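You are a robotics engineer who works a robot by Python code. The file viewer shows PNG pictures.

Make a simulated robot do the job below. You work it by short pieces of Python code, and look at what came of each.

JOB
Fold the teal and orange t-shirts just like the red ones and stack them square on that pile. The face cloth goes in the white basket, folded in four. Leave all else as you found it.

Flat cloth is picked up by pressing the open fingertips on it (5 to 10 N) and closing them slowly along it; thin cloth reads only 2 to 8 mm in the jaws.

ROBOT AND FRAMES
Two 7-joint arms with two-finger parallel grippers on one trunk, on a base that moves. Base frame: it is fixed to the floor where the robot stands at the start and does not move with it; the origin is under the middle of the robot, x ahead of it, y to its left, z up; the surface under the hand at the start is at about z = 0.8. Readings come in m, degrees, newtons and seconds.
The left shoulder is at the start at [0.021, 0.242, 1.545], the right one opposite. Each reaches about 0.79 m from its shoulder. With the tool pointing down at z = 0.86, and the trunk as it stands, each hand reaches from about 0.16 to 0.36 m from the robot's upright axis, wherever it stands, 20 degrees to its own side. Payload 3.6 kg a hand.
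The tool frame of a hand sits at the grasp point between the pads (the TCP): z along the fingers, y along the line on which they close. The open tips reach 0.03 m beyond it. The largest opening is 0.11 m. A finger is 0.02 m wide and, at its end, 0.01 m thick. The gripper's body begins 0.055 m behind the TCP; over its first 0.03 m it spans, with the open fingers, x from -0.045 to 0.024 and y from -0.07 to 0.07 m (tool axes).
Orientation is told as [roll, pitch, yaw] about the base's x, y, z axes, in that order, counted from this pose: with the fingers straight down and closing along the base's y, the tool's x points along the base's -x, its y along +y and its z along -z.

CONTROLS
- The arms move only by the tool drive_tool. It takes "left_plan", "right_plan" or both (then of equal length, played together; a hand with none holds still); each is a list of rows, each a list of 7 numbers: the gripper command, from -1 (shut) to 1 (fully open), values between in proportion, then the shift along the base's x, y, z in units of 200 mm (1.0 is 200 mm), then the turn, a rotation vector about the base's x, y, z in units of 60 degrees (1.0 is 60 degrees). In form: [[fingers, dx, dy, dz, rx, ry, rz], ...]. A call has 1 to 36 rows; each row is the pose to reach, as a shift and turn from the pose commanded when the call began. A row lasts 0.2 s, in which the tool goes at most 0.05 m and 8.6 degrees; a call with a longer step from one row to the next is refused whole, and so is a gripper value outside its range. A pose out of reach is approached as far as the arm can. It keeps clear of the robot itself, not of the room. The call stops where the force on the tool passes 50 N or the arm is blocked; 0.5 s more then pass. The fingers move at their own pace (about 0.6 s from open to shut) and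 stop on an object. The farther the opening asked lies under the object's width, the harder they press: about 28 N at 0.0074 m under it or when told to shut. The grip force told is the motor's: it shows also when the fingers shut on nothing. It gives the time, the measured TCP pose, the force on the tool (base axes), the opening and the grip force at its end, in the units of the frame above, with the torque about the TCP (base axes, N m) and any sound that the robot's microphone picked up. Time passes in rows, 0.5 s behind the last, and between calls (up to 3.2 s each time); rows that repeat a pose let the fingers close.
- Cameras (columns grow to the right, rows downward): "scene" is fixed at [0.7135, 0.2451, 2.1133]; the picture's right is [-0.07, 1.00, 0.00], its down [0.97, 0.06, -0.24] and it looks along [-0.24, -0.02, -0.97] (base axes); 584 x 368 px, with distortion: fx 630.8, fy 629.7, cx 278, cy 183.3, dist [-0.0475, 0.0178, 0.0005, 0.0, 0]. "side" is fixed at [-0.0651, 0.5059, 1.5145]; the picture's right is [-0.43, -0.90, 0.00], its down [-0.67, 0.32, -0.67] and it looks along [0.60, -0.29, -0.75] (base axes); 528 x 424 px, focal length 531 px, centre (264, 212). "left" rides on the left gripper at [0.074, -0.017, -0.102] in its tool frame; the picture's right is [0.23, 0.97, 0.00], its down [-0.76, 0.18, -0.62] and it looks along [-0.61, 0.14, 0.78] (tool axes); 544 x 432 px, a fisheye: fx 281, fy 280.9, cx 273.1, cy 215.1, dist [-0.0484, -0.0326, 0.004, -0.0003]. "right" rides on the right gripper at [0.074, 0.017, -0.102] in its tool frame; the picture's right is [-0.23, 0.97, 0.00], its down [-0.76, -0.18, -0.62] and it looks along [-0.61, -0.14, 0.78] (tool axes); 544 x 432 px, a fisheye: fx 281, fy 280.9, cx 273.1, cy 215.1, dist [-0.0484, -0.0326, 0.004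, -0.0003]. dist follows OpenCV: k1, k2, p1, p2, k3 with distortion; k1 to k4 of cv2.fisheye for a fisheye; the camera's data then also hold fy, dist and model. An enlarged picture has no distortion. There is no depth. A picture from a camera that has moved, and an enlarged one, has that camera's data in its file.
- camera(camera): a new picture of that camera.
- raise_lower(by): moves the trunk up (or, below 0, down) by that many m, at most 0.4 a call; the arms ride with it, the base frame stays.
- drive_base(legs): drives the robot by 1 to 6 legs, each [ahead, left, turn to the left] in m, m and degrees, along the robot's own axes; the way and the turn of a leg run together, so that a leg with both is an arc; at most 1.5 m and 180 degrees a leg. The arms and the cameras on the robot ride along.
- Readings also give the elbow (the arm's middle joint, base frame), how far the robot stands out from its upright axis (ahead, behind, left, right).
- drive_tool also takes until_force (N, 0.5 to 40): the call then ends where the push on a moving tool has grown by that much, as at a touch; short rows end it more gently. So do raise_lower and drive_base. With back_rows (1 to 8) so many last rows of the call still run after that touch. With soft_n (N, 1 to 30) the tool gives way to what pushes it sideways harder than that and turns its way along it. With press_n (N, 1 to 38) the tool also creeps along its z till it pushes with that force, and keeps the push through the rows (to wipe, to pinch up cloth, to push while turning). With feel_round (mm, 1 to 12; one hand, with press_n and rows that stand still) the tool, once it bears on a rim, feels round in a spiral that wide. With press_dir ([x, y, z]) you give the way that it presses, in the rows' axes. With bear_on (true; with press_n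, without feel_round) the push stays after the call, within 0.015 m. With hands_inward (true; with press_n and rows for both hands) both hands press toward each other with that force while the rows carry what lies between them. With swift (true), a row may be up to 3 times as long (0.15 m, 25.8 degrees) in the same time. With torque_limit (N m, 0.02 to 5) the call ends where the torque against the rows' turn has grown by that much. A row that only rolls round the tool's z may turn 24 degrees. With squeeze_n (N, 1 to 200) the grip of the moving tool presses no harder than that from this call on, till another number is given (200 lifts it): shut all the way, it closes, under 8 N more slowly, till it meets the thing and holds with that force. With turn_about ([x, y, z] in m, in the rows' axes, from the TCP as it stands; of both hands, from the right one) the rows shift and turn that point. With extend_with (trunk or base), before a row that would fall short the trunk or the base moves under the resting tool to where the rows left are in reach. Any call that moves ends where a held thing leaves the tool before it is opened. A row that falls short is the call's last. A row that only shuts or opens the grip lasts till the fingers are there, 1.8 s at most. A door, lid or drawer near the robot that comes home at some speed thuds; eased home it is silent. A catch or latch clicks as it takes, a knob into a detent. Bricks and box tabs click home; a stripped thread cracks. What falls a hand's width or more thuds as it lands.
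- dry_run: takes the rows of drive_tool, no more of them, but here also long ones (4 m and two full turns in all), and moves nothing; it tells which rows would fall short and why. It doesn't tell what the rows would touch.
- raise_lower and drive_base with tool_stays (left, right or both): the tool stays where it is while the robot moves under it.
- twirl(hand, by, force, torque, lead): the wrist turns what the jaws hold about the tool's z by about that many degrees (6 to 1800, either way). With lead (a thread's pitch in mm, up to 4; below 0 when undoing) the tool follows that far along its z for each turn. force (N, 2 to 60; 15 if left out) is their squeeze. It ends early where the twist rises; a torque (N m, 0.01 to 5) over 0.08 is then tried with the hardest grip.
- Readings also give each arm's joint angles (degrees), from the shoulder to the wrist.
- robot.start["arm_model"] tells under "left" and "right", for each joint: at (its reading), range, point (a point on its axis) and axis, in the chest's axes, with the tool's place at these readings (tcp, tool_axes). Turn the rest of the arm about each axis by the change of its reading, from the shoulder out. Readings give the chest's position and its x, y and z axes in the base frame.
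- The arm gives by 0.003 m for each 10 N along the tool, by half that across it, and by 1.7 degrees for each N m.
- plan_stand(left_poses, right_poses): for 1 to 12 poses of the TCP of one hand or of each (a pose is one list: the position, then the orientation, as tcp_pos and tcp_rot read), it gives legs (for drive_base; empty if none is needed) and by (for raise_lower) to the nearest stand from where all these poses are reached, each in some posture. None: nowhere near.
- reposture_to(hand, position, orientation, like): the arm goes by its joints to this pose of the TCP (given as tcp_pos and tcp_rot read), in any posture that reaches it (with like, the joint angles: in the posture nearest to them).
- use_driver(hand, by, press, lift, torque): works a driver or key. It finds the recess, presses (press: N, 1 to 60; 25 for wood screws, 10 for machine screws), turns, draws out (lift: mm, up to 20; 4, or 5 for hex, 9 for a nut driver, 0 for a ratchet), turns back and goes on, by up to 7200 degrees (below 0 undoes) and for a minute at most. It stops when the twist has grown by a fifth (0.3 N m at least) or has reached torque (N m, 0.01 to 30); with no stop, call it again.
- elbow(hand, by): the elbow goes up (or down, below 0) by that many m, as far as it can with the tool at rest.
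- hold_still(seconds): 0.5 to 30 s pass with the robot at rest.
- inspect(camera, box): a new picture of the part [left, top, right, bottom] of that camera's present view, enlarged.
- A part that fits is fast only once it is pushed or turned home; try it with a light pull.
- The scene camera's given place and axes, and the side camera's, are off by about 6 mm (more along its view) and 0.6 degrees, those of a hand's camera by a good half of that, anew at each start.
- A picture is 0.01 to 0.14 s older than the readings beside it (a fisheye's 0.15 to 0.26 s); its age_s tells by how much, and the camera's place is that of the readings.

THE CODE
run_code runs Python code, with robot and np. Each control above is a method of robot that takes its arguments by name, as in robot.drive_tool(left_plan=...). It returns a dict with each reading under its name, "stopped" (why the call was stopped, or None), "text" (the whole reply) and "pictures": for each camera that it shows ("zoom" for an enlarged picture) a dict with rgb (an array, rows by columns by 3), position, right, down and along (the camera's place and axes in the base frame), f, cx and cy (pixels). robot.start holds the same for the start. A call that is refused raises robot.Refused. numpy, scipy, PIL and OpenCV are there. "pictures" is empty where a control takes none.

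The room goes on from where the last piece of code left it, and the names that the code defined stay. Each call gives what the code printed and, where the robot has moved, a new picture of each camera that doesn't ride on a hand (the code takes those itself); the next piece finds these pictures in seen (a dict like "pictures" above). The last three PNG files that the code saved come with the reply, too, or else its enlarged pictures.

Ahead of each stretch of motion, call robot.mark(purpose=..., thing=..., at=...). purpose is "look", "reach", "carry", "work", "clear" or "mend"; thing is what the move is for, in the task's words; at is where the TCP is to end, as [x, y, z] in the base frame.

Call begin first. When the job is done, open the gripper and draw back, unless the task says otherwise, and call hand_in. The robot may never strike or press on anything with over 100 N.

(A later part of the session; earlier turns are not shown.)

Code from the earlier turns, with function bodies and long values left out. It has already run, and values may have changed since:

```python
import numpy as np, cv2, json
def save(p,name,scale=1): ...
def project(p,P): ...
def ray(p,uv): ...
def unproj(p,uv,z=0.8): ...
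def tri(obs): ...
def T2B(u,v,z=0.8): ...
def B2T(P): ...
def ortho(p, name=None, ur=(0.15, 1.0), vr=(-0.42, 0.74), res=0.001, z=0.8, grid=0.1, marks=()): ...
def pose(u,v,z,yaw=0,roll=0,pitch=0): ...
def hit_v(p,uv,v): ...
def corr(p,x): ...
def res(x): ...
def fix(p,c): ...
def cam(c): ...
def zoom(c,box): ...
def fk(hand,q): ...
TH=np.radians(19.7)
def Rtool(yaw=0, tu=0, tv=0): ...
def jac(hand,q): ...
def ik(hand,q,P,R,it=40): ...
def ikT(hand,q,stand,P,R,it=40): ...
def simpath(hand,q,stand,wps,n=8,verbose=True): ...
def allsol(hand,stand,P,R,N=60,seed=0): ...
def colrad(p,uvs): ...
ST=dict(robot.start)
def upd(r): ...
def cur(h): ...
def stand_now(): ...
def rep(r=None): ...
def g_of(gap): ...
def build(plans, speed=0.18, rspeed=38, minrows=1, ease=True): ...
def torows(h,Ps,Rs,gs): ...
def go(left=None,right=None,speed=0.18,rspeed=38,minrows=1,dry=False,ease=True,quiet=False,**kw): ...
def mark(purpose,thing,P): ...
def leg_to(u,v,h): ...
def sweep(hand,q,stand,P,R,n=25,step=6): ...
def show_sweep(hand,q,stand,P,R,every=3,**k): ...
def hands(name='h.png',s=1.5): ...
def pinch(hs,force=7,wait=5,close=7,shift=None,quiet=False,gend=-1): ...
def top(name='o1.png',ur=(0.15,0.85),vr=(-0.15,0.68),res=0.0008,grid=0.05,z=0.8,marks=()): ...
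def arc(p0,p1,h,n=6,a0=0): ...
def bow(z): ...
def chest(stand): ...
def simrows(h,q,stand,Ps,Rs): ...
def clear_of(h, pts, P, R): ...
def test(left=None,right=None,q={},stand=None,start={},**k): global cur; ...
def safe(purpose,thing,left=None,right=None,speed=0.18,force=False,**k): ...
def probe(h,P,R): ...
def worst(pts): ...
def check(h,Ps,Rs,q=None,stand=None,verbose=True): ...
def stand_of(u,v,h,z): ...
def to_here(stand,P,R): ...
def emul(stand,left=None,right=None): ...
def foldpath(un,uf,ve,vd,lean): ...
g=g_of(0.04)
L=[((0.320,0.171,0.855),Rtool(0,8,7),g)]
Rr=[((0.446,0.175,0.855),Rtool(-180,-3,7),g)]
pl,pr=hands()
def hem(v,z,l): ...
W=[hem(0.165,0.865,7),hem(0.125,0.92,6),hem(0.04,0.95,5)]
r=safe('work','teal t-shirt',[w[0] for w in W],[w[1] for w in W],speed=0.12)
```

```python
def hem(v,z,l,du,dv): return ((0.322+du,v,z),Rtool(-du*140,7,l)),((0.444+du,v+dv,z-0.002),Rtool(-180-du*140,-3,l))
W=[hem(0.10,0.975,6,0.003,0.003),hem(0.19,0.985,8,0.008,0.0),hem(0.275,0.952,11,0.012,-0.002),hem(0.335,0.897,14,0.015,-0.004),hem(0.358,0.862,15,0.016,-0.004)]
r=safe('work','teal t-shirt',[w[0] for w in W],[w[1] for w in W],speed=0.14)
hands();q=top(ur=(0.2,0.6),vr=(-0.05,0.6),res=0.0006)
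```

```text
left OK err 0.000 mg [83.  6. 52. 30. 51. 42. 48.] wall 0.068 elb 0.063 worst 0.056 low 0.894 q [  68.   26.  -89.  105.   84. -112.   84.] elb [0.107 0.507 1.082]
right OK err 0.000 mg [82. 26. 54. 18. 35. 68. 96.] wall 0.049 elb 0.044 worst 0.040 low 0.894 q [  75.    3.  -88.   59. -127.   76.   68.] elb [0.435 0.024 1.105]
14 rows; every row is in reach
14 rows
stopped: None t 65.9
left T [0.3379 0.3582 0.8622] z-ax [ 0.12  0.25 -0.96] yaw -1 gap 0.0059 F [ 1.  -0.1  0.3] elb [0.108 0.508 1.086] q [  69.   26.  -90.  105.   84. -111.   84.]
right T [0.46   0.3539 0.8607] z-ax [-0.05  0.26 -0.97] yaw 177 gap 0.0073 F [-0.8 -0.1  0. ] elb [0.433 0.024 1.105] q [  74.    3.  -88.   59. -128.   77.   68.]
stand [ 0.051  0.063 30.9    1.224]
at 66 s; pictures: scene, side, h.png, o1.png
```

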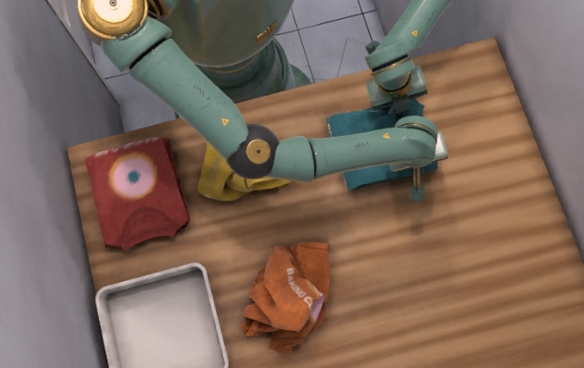

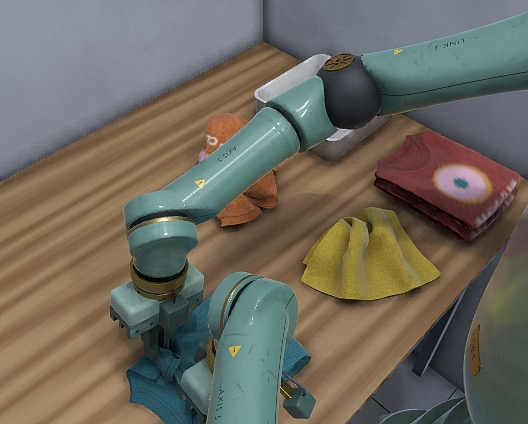

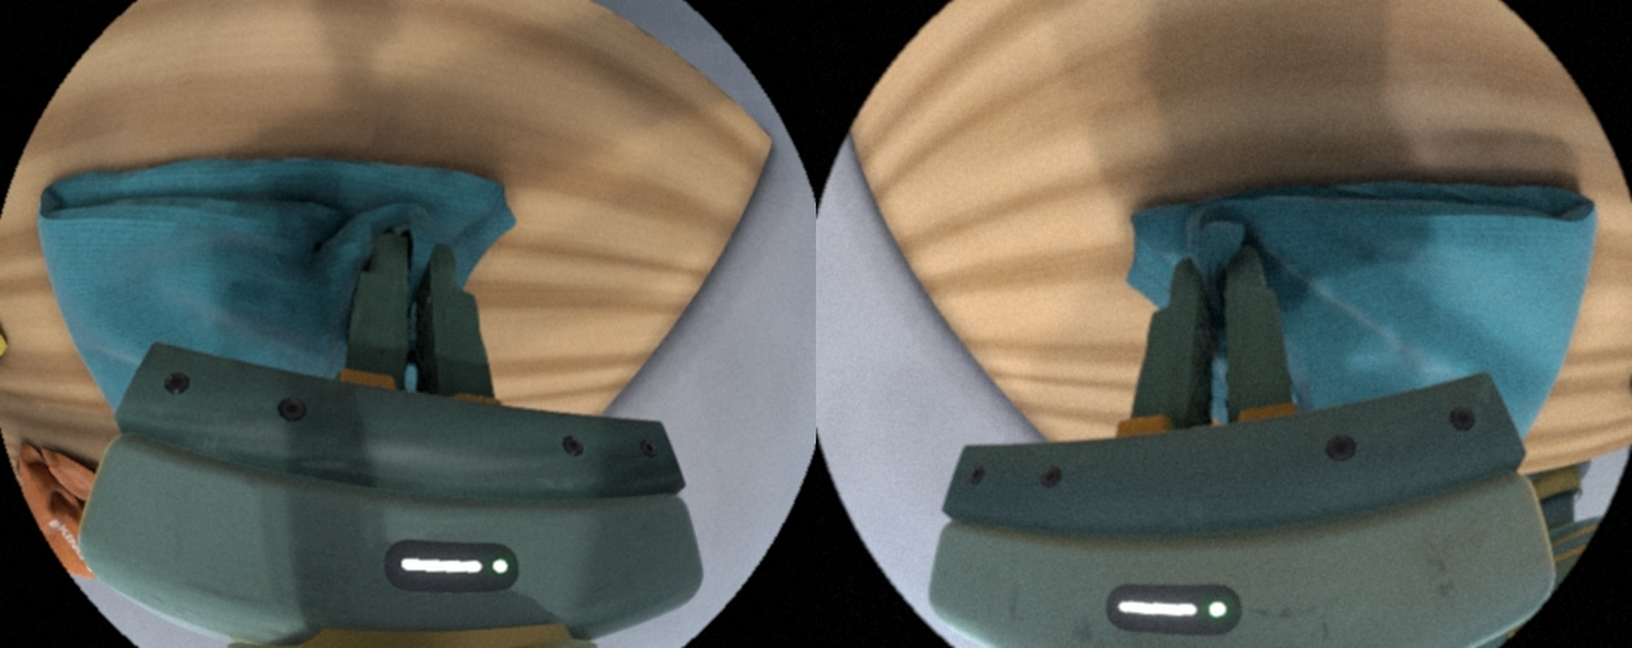

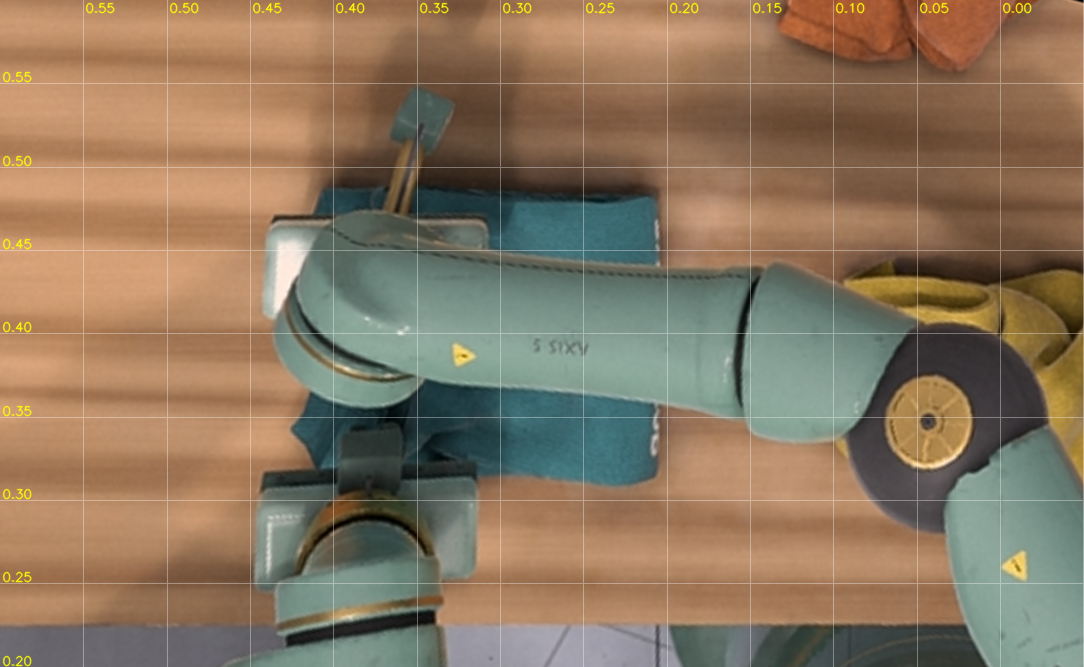

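```python
save(zoom('left',[170,90,350,240]),'z1.png',1.7)
save(zoom('right',[190,100,370,250]),'z2.png',1.7)
save(zoom('side',[110,290,330,424]),'z3.png',2)
```

```text
at 66 s; pictures: z1.png, z2.png, z3.png
```

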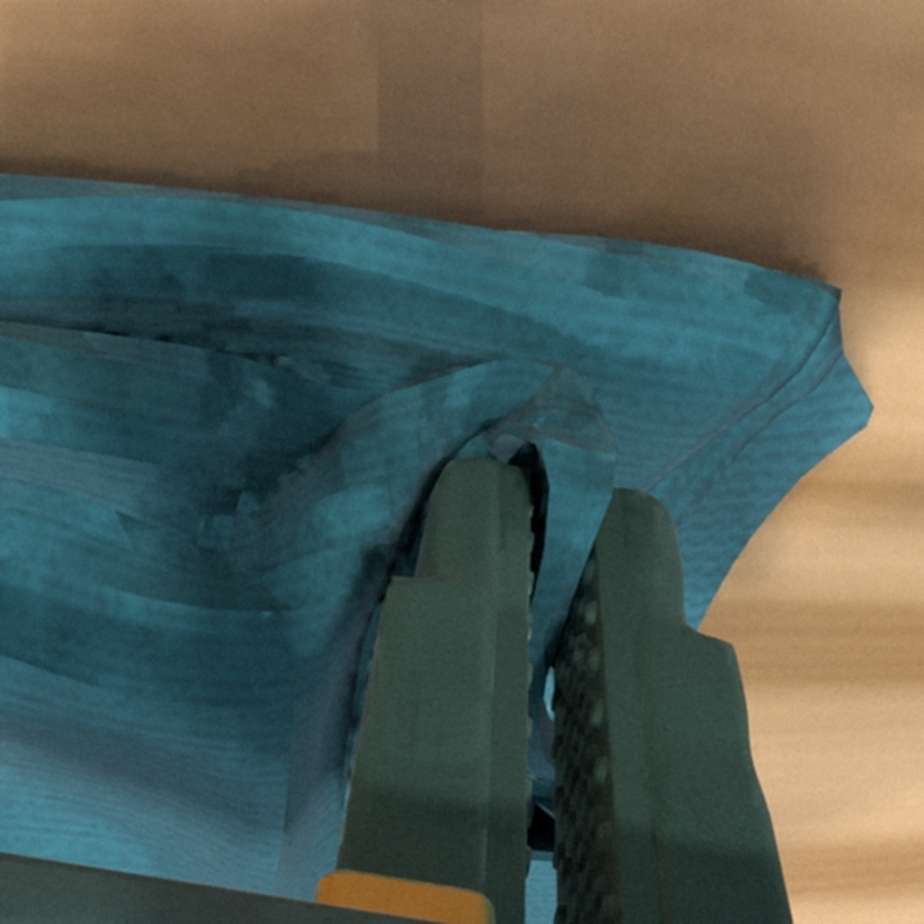

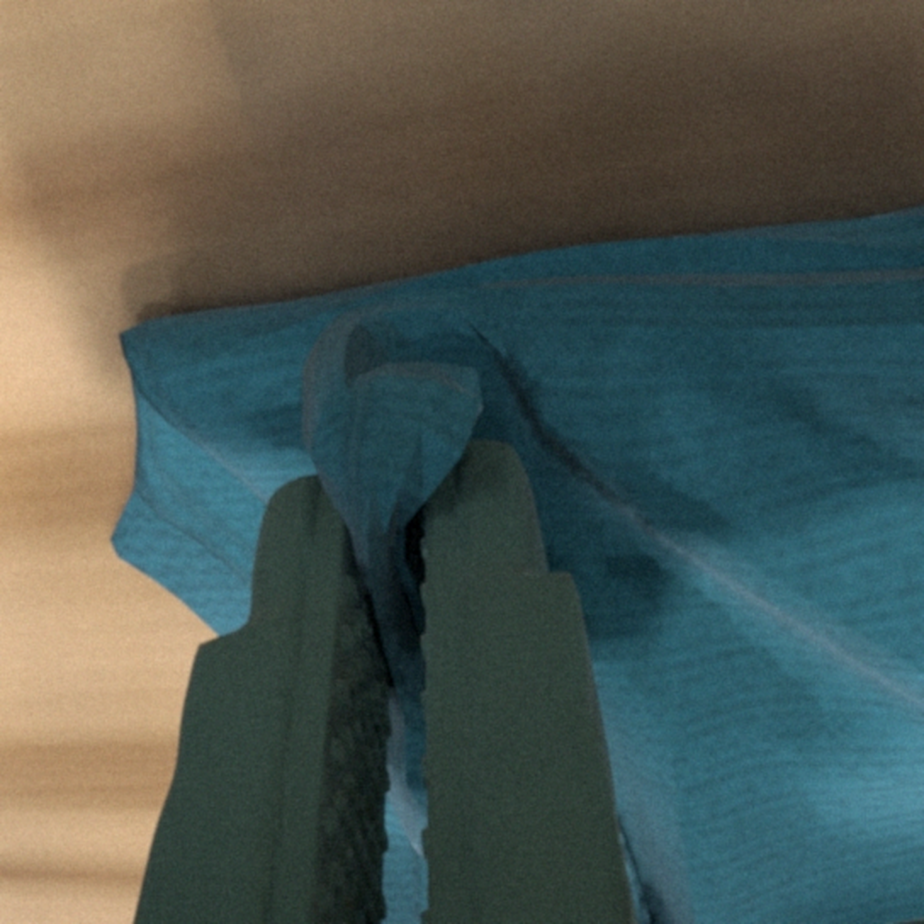

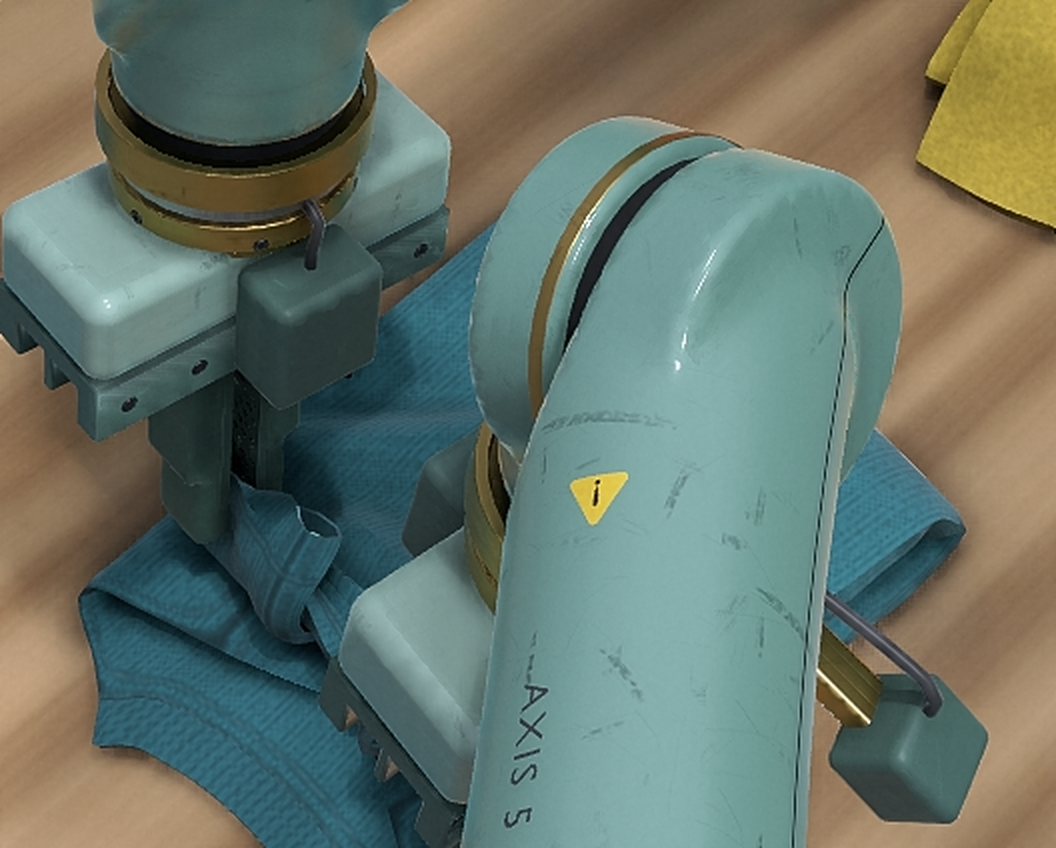

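```python
g=g_of(0.03)
def hem2(v,z,l,gr=None): 
    a,b=hem(v,z,l,0.016,-0.004);return a+(gr,),b+(gr,)
W=[hem2(0.358,0.858,15,g),hem2(0.385,0.855,15),hem2(0.412,0.855,17),hem2(0.42,0.90,18)]
r=safe('clear','teal t-shirt',[w[0] for w in W],[w[1] for w in W],speed=[0.01,0.06,0.06,0.12])
hands();q=top(ur=(0.2,0.6),vr=(-0.05,0.6),res=0.0006)
save(zoom('side',[110,290,330,424]),'z3.png',2)
```

```text
left OK err 0.000 mg [96. 49. 57. 38. 77. 51. 88.] wall 0.039 elb 0.034 worst 0.028 low 0.885 q [  74.   33.  -88.  106.   87. -113.   78.] elb [0.087 0.536 1.114]
right OK err 0.000 mg [ 92.  11.  59.  31.  36.  87. 104.] wall 0.178 elb 0.315 worst 0.312 low 0.885 q [  78.   -9.  -84.   40. -124.   76.   60.] elb [0.398 0.081 1.129]
9 rows; every row is in reach
9 rows
stopped: None t 68.9
left T [0.3378 0.42   0.9005] z-ax [ 0.12  0.31 -0.94] yaw -2 gap 0.0298 F [0.5 0.4 0. ] elb [0.087 0.536 1.115] q [  74.   33.  -88.  107.   87. -113.   78.]
right T [0.4586 0.416  0.898 ] z-ax [-0.06  0.31 -0.95] yaw 177 gap 0.0303 F [-0.2 -0.  -0.1] elb [0.398 0.08  1.13 ] q [  78.   -9.  -85.   41. -123.   76.   60.]
stand [ 0.051  0.063 30.9    1.224]
at 69 s; pictures: scene, side, h.png, o1.png, z3.png
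```

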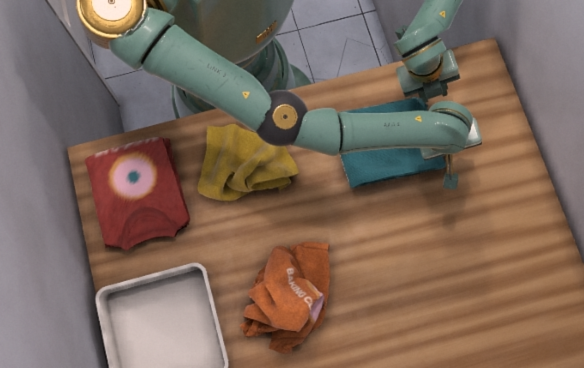

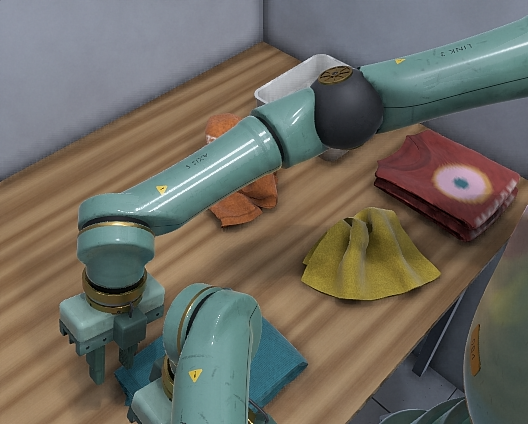

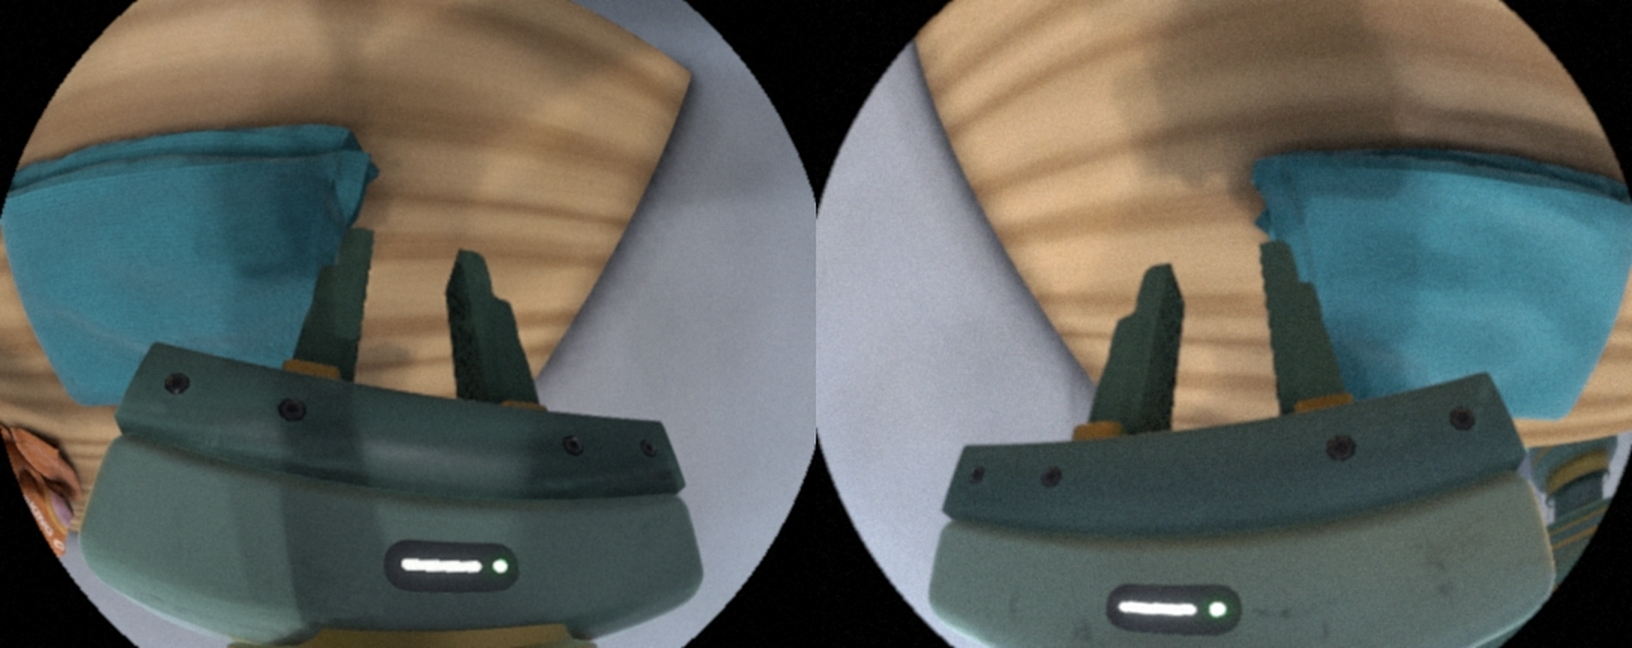

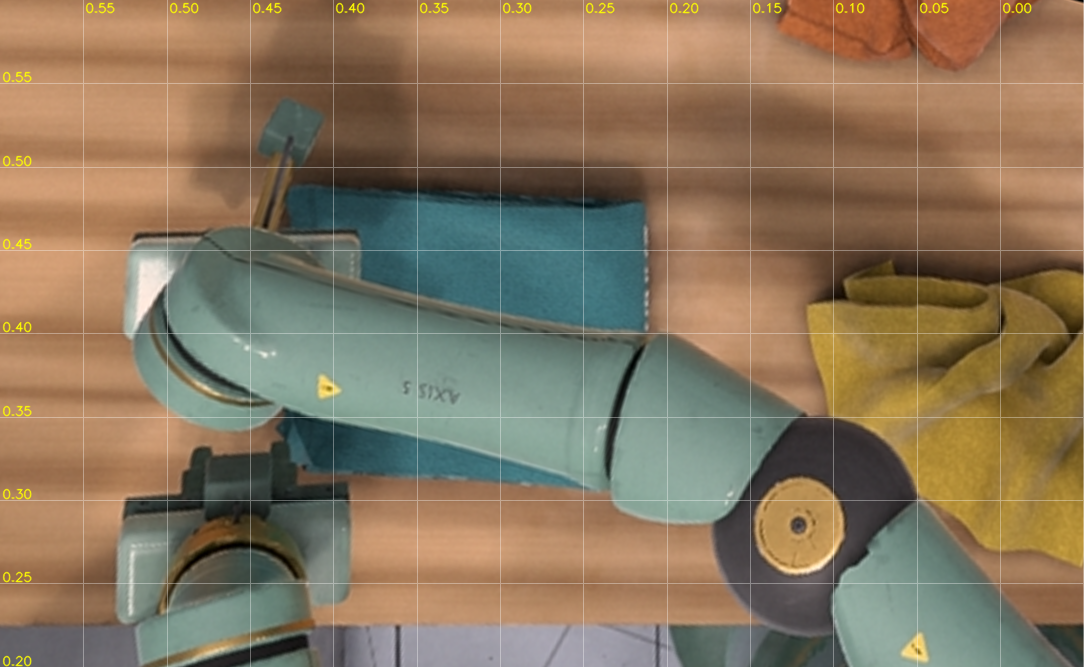

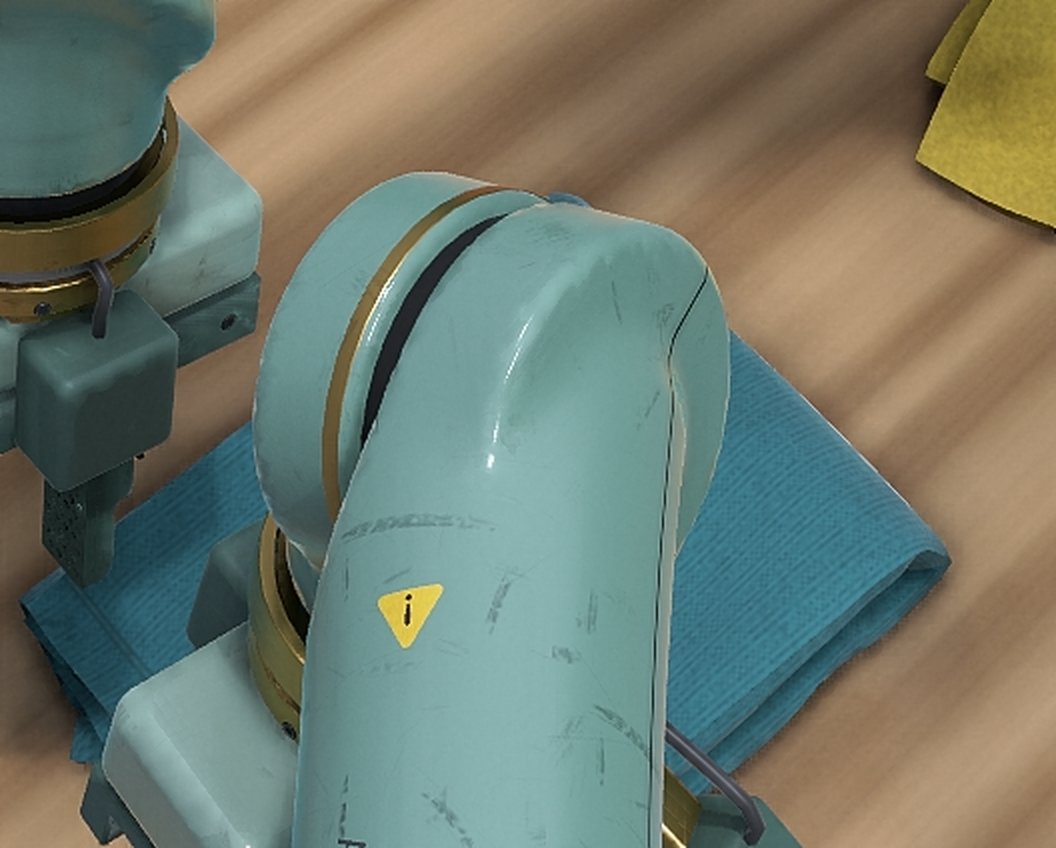

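```python
def base_now():
    x,y,hd=ST['robot x, y, heading'];p=B2T(np.array([x,y,0]));return p[0],p[1],hd-np.degrees(TH)
def legs_to(pts):
    sv=list(ST['robot x, y, heading']);out=[]
    for u,v,h in pts:
        out.append(leg_to(u,v,h));ST['robot x, y, heading']=[*T2B(u,v)[:2],h+np.degrees(TH)]
    ST['robot x, y, heading']=sv;return out
def ride_check(pts,q=None,z=None,start=None):
    q=q or {h:np.array(ST[h+'_joint angles']) for h in('left','right')};z=z or stand_now()[3]
    u,v,h=start or base_now();res={k:9 for k in q}
    for (u1,v1,h1) in pts:
        th=np.radians(h1-h);d=np.array([u1-u,v1-v])
        for s in np.linspace(0,1,12):
            k=s*np.sinc(th*s/2/np.pi)/np.sinc(th/2/np.pi);a=th*(s-1)/2
            p=np.array([u,v])+k*np.array([[np.cos(a),-np.sin(a)],[np.sin(a),np.cos(a)]])@d
            c,Rc=chest(stand_of(p[0],p[1],h+s*(h1-h),z))
            for hd in q:
                P,R,pp=fk(hd,q[hd]);res[hd]=min(res[hd],clear_of(hd,pp@Rc.T+c,Rc@P+c,Rc@R)[0])
        u,v,h=u1,v1,h1
    print('ride wall clearance',{k:round(float(x),3) for k,x in res.items()});return res
print(base_now())
ok,q1=test(right=[((0.40,0.235,0.87),Rtool(178,0,12)),((0.395,0.235,0.84),),((0.395,0.25,0.95),Rtool(178,0,5)),((0.42,0.22,1.09),Rtool(200,0,0))])
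qq={'left':np.array(ST['left_joint angles']),'right':q1['right']}
for B in[(0.04,0.275,-25),(0.02,0.26,-20),(0.0,0.25,-20)]:
    print(B);ride_check([(0.025,0.10,-2),B],qq);s=stand_of(*B,1.224)
    for lean in(25,45):
        W=[((0.46,-0.15,1.09),Rtool(250,5)),((0.47,-0.226,1.07),Rtool(270,8)),((0.40,-0.226,1.02),Rtool(270,lean*0.6)),((0.33,-0.226,0.95),Rtool(270,lean*0.9)),((0.29,-0.226,0.885),Rtool(270,lean)),((0.24,-0.226,0.885),Rtool(270,lean))]
        test(right=W,q={'right':q1['right']},stand=s)
```

```text
(np.float64(0.010816379464379862), np.float64(0.041481754245481735), np.float64(30.900000000000002))
right OK err 0.000 mg [63. 21. 51. 42. 21. 54. 80.] wall 0.203 elb 0.212 worst 0.198 low 0.879 q [ 107.   22.  -92.  101. -116.  110.   55.] elb [ 0.492 -0.06   1.274]
(0.04, 0.275, -25)
ride wall clearance {'left': 0.037, 'right': 0.051}
right OK err 0.000 mg [56. 45. 32. 23. 31. 55. 62.] wall 0.011 elb 0.006 worst 0.006 low 0.905 q [  88.   84. -115.  121. -133.   45.  -77.] elb [-0.087 -0.272  1.201]
right BAD err 0.000 mg [39. 45. 39. 23.  2. 55. 63.] wall 0.012 elb 0.007 worst 0.007 low 0.874 q [ -27.   87.   -9.  121. -162.   18.  -46.] elb [-0.126 -0.258  1.19 ]
(0.02, 0.26, -20)
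ride wall clearance {'left': 0.037, 'right': 0.051}
right BAD err 0.000 mg [55. 45. 29. 20. 26. 55. 66.] wall -0.007 elb -0.012 worst -0.012 low 0.905 q [  89.   88. -118.  124. -138.   45.  -71.] elb [-0.081 -0.292  1.204]
right BAD err 0.000 mg [14. 45. 35. 19.  2. 55. 66.] wall -0.006 elb -0.011 worst -0.012 low 0.874 q [ -52.   79.   18.  125. -161.   24.  -53.] elb [-0.137 -0.268  1.172]
(0.0, 0.25, -20)
ride wall clearance {'left': 0.037, 'right': 0.051}
right BAD err 0.000 mg [56. 45. 31. 21. 24. 55. 65.] wall -0.016 elb -0.021 worst -0.022 low 0.905 q [  88.   84. -116.  123. -140.   47.  -67.] elb [-0.078 -0.306  1.201]
right BAD err 0.000 mg [34. 45. 38. 19.  2. 55. 65.] wall -0.017 elb -0.022 worst -0.022 low 0.874 q [ -32.   79.   -1.  125. -162.   28.  -53.] elb [-0.142 -0.282  1.159]
at 69 s; pictures: none, as the robot has not moved
```

```python
r=safe('reach','teal t-shirt',right=[((0.44,0.31,0.895),Rtool(177.5,0,15),g_of(0.045)),((0.387,0.229,0.865),Rtool(177.5,0,12),g_of(0.05))],speed=0.2)
pl,pr=hands()
b=ortho(pr,'o2.png',ur=(0.28,0.52),vr=(0.12,0.46),res=0.0004,grid=0.02,z=0.81)
q=top(ur=(0.2,0.6),vr=(0.05,0.55),res=0.0005)
```

```text
right OK err 0.000 mg [92. 20. 51. 40. 21. 81. 78.] wall 0.200 elb 0.211 worst 0.195 low 0.904 q [  75.   24.  -96.  104. -143.   83.   94.] elb [ 0.478 -0.079  1.107]
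6 rows; every row is in reach
6 rows
stopped: None t 70.6
left T [0.3378 0.42   0.9004] z-ax [ 0.12  0.31 -0.94] yaw -2 gap 0.0298 F [0.  0.4 0. ] elb [0.087 0.536 1.115] q [  74.   33.  -88.  107.   87. -113.   78.]
right T [0.3879 0.229  0.8648] z-ax [ 0.01  0.21 -0.98] yaw 177 gap 0.0493 F [0.1 0.1 0. ] elb [ 0.477 -0.08   1.107] q [  74.   24.  -96.  104. -143.   83.   94.]
stand [ 0.051  0.063 30.9    1.224]
at 71 s; pictures: scene, side, h.png, o2.png, o1.png
```

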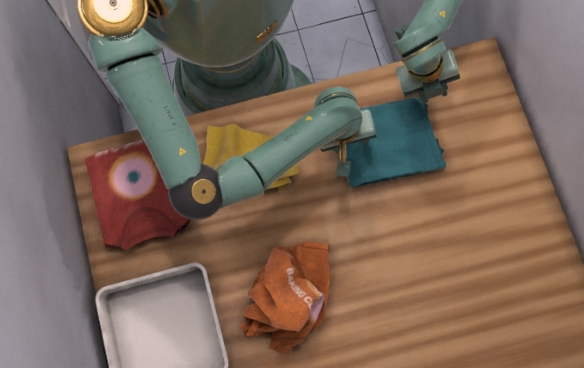

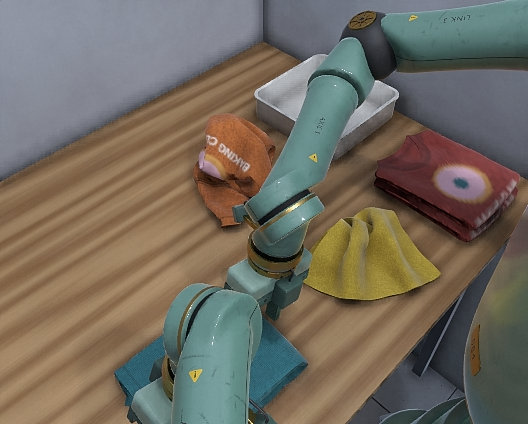

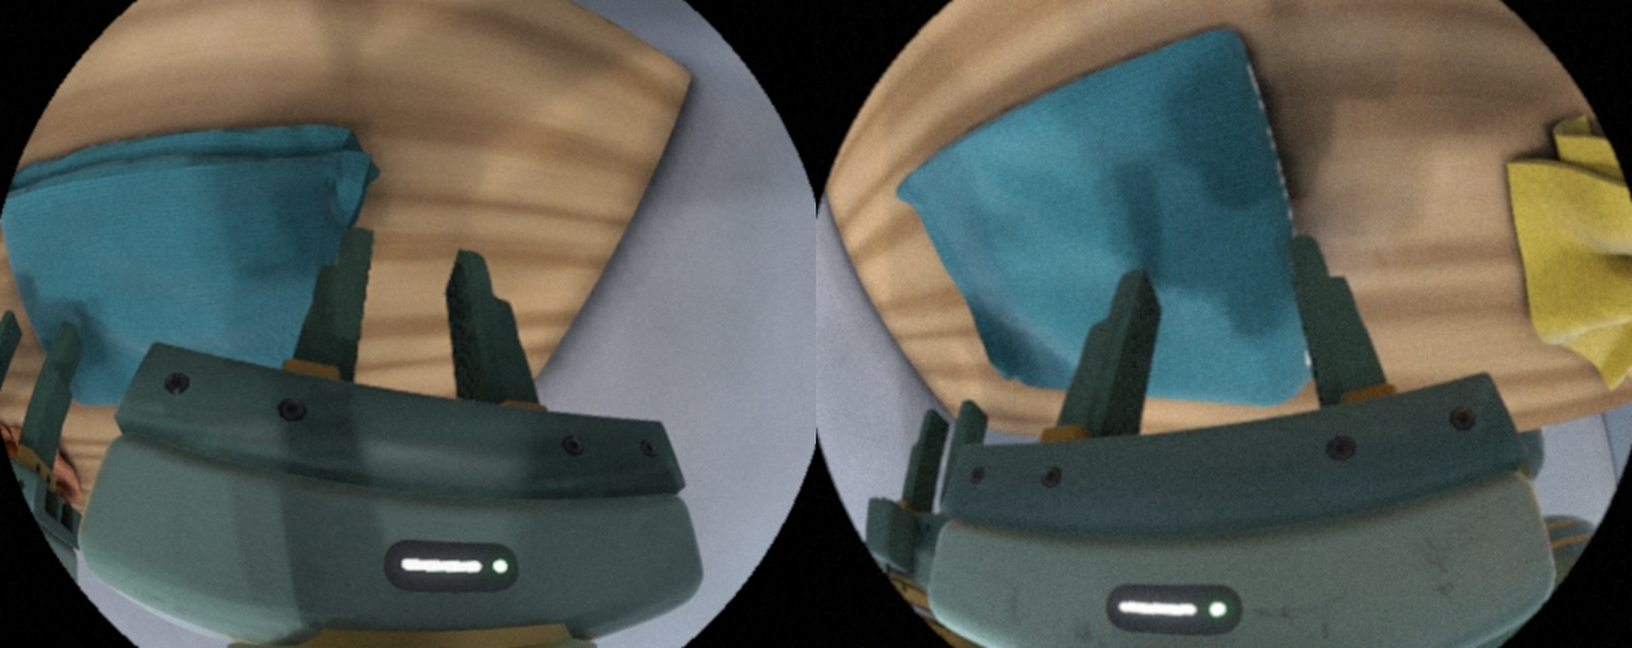

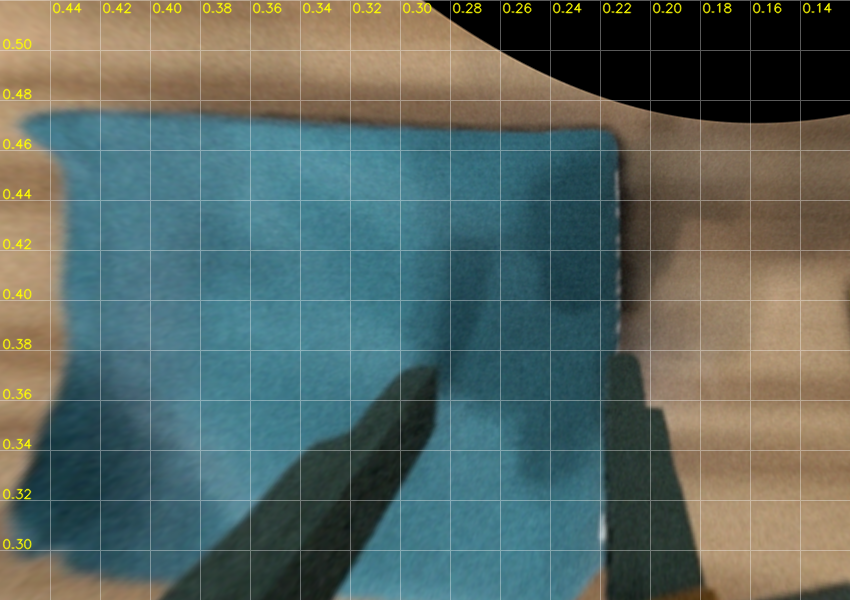

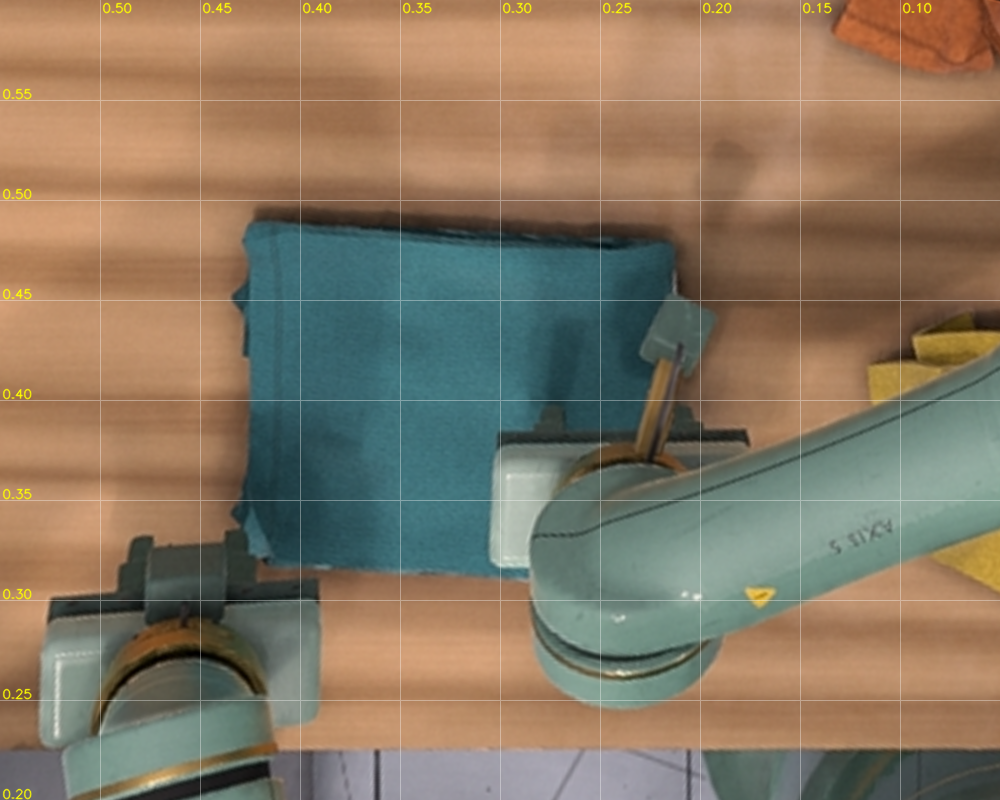

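```python
mark('reach','teal t-shirt',(0.388,0.245,0.838))
go(right=[((0.388,0.227,0.843),)],speed=0.05,quiet=True)
r=pinch(['right'],force=8,wait=4,close=8,shift={'right':(0.0007,0.017,0)})
hands();save(zoom('right',[190,100,370,250]),'z2.png',1.5)
```

```text
stopped: None t 74.5
left T [0.3375 0.4197 0.9006] z-ax [ 0.12  0.31 -0.94] yaw -2 gap 0.0298 F [ 0.   0.3 -0.3] elb [0.087 0.536 1.115] q [  74.   33.  -88.  107.   87. -113.   78.]
right T [0.3881 0.2461 0.8357] z-ax [ 0.    0.21 -0.98] yaw 177 gap 0.0079 F [ 0.1 -2.   6.6] elb [ 0.465 -0.065  1.089] q [  71.   20.  -96.   97. -144.   80.   93.]
stand [ 0.05   0.062 30.8    1.224]
{'right': 26.8}
at 75 s; pictures: scene, side, h.png, z2.png
```

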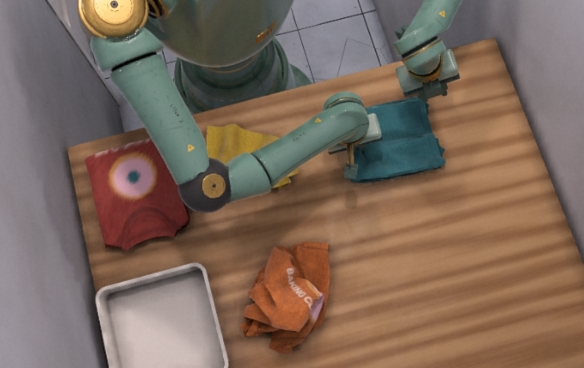

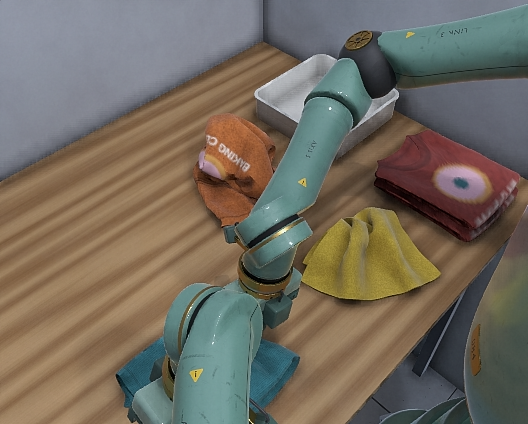

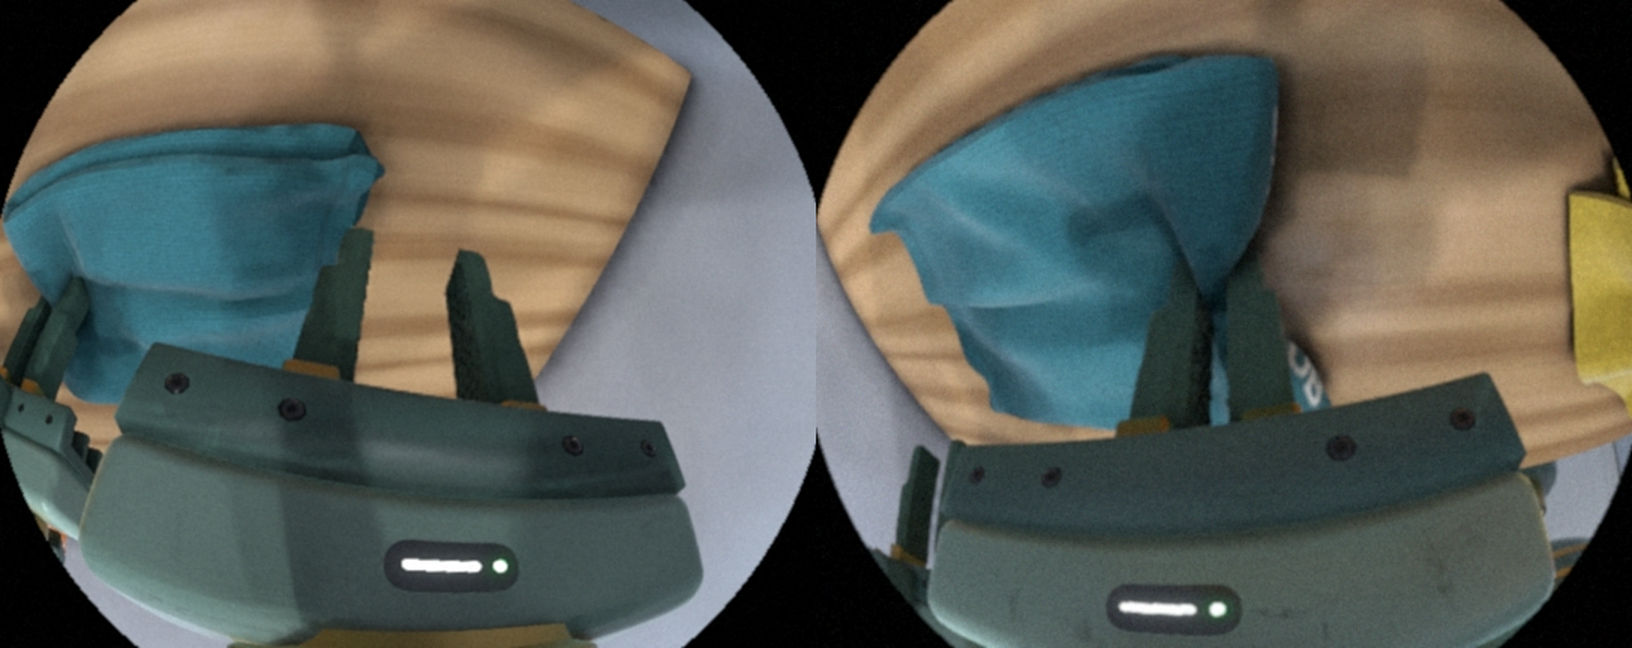

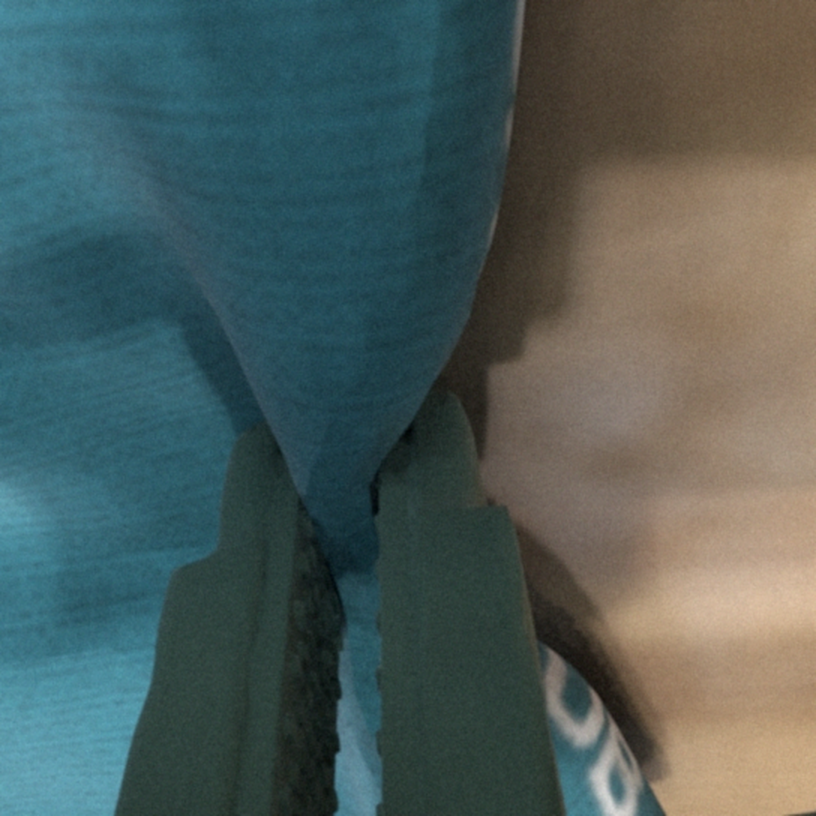

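```python
r=safe('carry','teal t-shirt',right=[((0.39,0.258,0.90),Rtool(178,0,3))],speed=0.1)
if r and not r['stopped']:
    mark('carry','teal t-shirt',(0.39,0.258,1.095))
    r=upd(robot.raise_lower(by=0.195));rep(r)
hands();save(zoom('side',[150,150,400,424]),'z2.png',1.5)
```

```text
right OK err 0.000 mg [88. 37. 51. 47. 22. 70. 81.] wall 0.240 elb 0.235 worst 0.219 low 0.894 q [  82.   14.  -96.   94. -135.   94.   86.] elb [ 0.472 -0.025  1.14 ]
4 rows; every row is in reach
4 rows
stopped: None t 76.2
left T [0.3379 0.4198 0.9005] z-ax [ 0.12  0.31 -0.94] yaw -2 gap 0.0298 F [ 0.3  0.1 -0.1] elb [0.087 0.536 1.115] q [  74.   33.  -88.  107.   87. -113.   78.]
right T [0.3902 0.258  0.8976] z-ax [-0.    0.05 -1.  ] yaw 178 gap 0.0075 F [-0.2  0.3 -0.3] elb [ 0.472 -0.023  1.139] q [  82.   14.  -96.   94. -135.   94.   86.]
stand [ 0.051  0.062 30.9    1.224]
stopped: None t 79.2
left T [0.3372 0.4196 1.0946] z-ax [ 0.12  0.31 -0.94] yaw -2 gap 0.0298 F [ 0.4  0.5 -0.1] elb [0.071 0.513 1.317] q [  70.   31.  -89.   99.   86. -108.   71.]
right T [0.3901 0.2588 1.0918] z-ax [ 0.01  0.05 -1.  ] yaw 178 gap 0.0075 F [ 0.1  0.1 -0.4] elb [ 0.439 -0.03   1.344] q [  78.   12.  -98.   85. -130.   91.   82.]
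stand [ 0.021  0.045 30.9    1.418]
at 81 s; pictures: scene, side, h.png, z2.png
```

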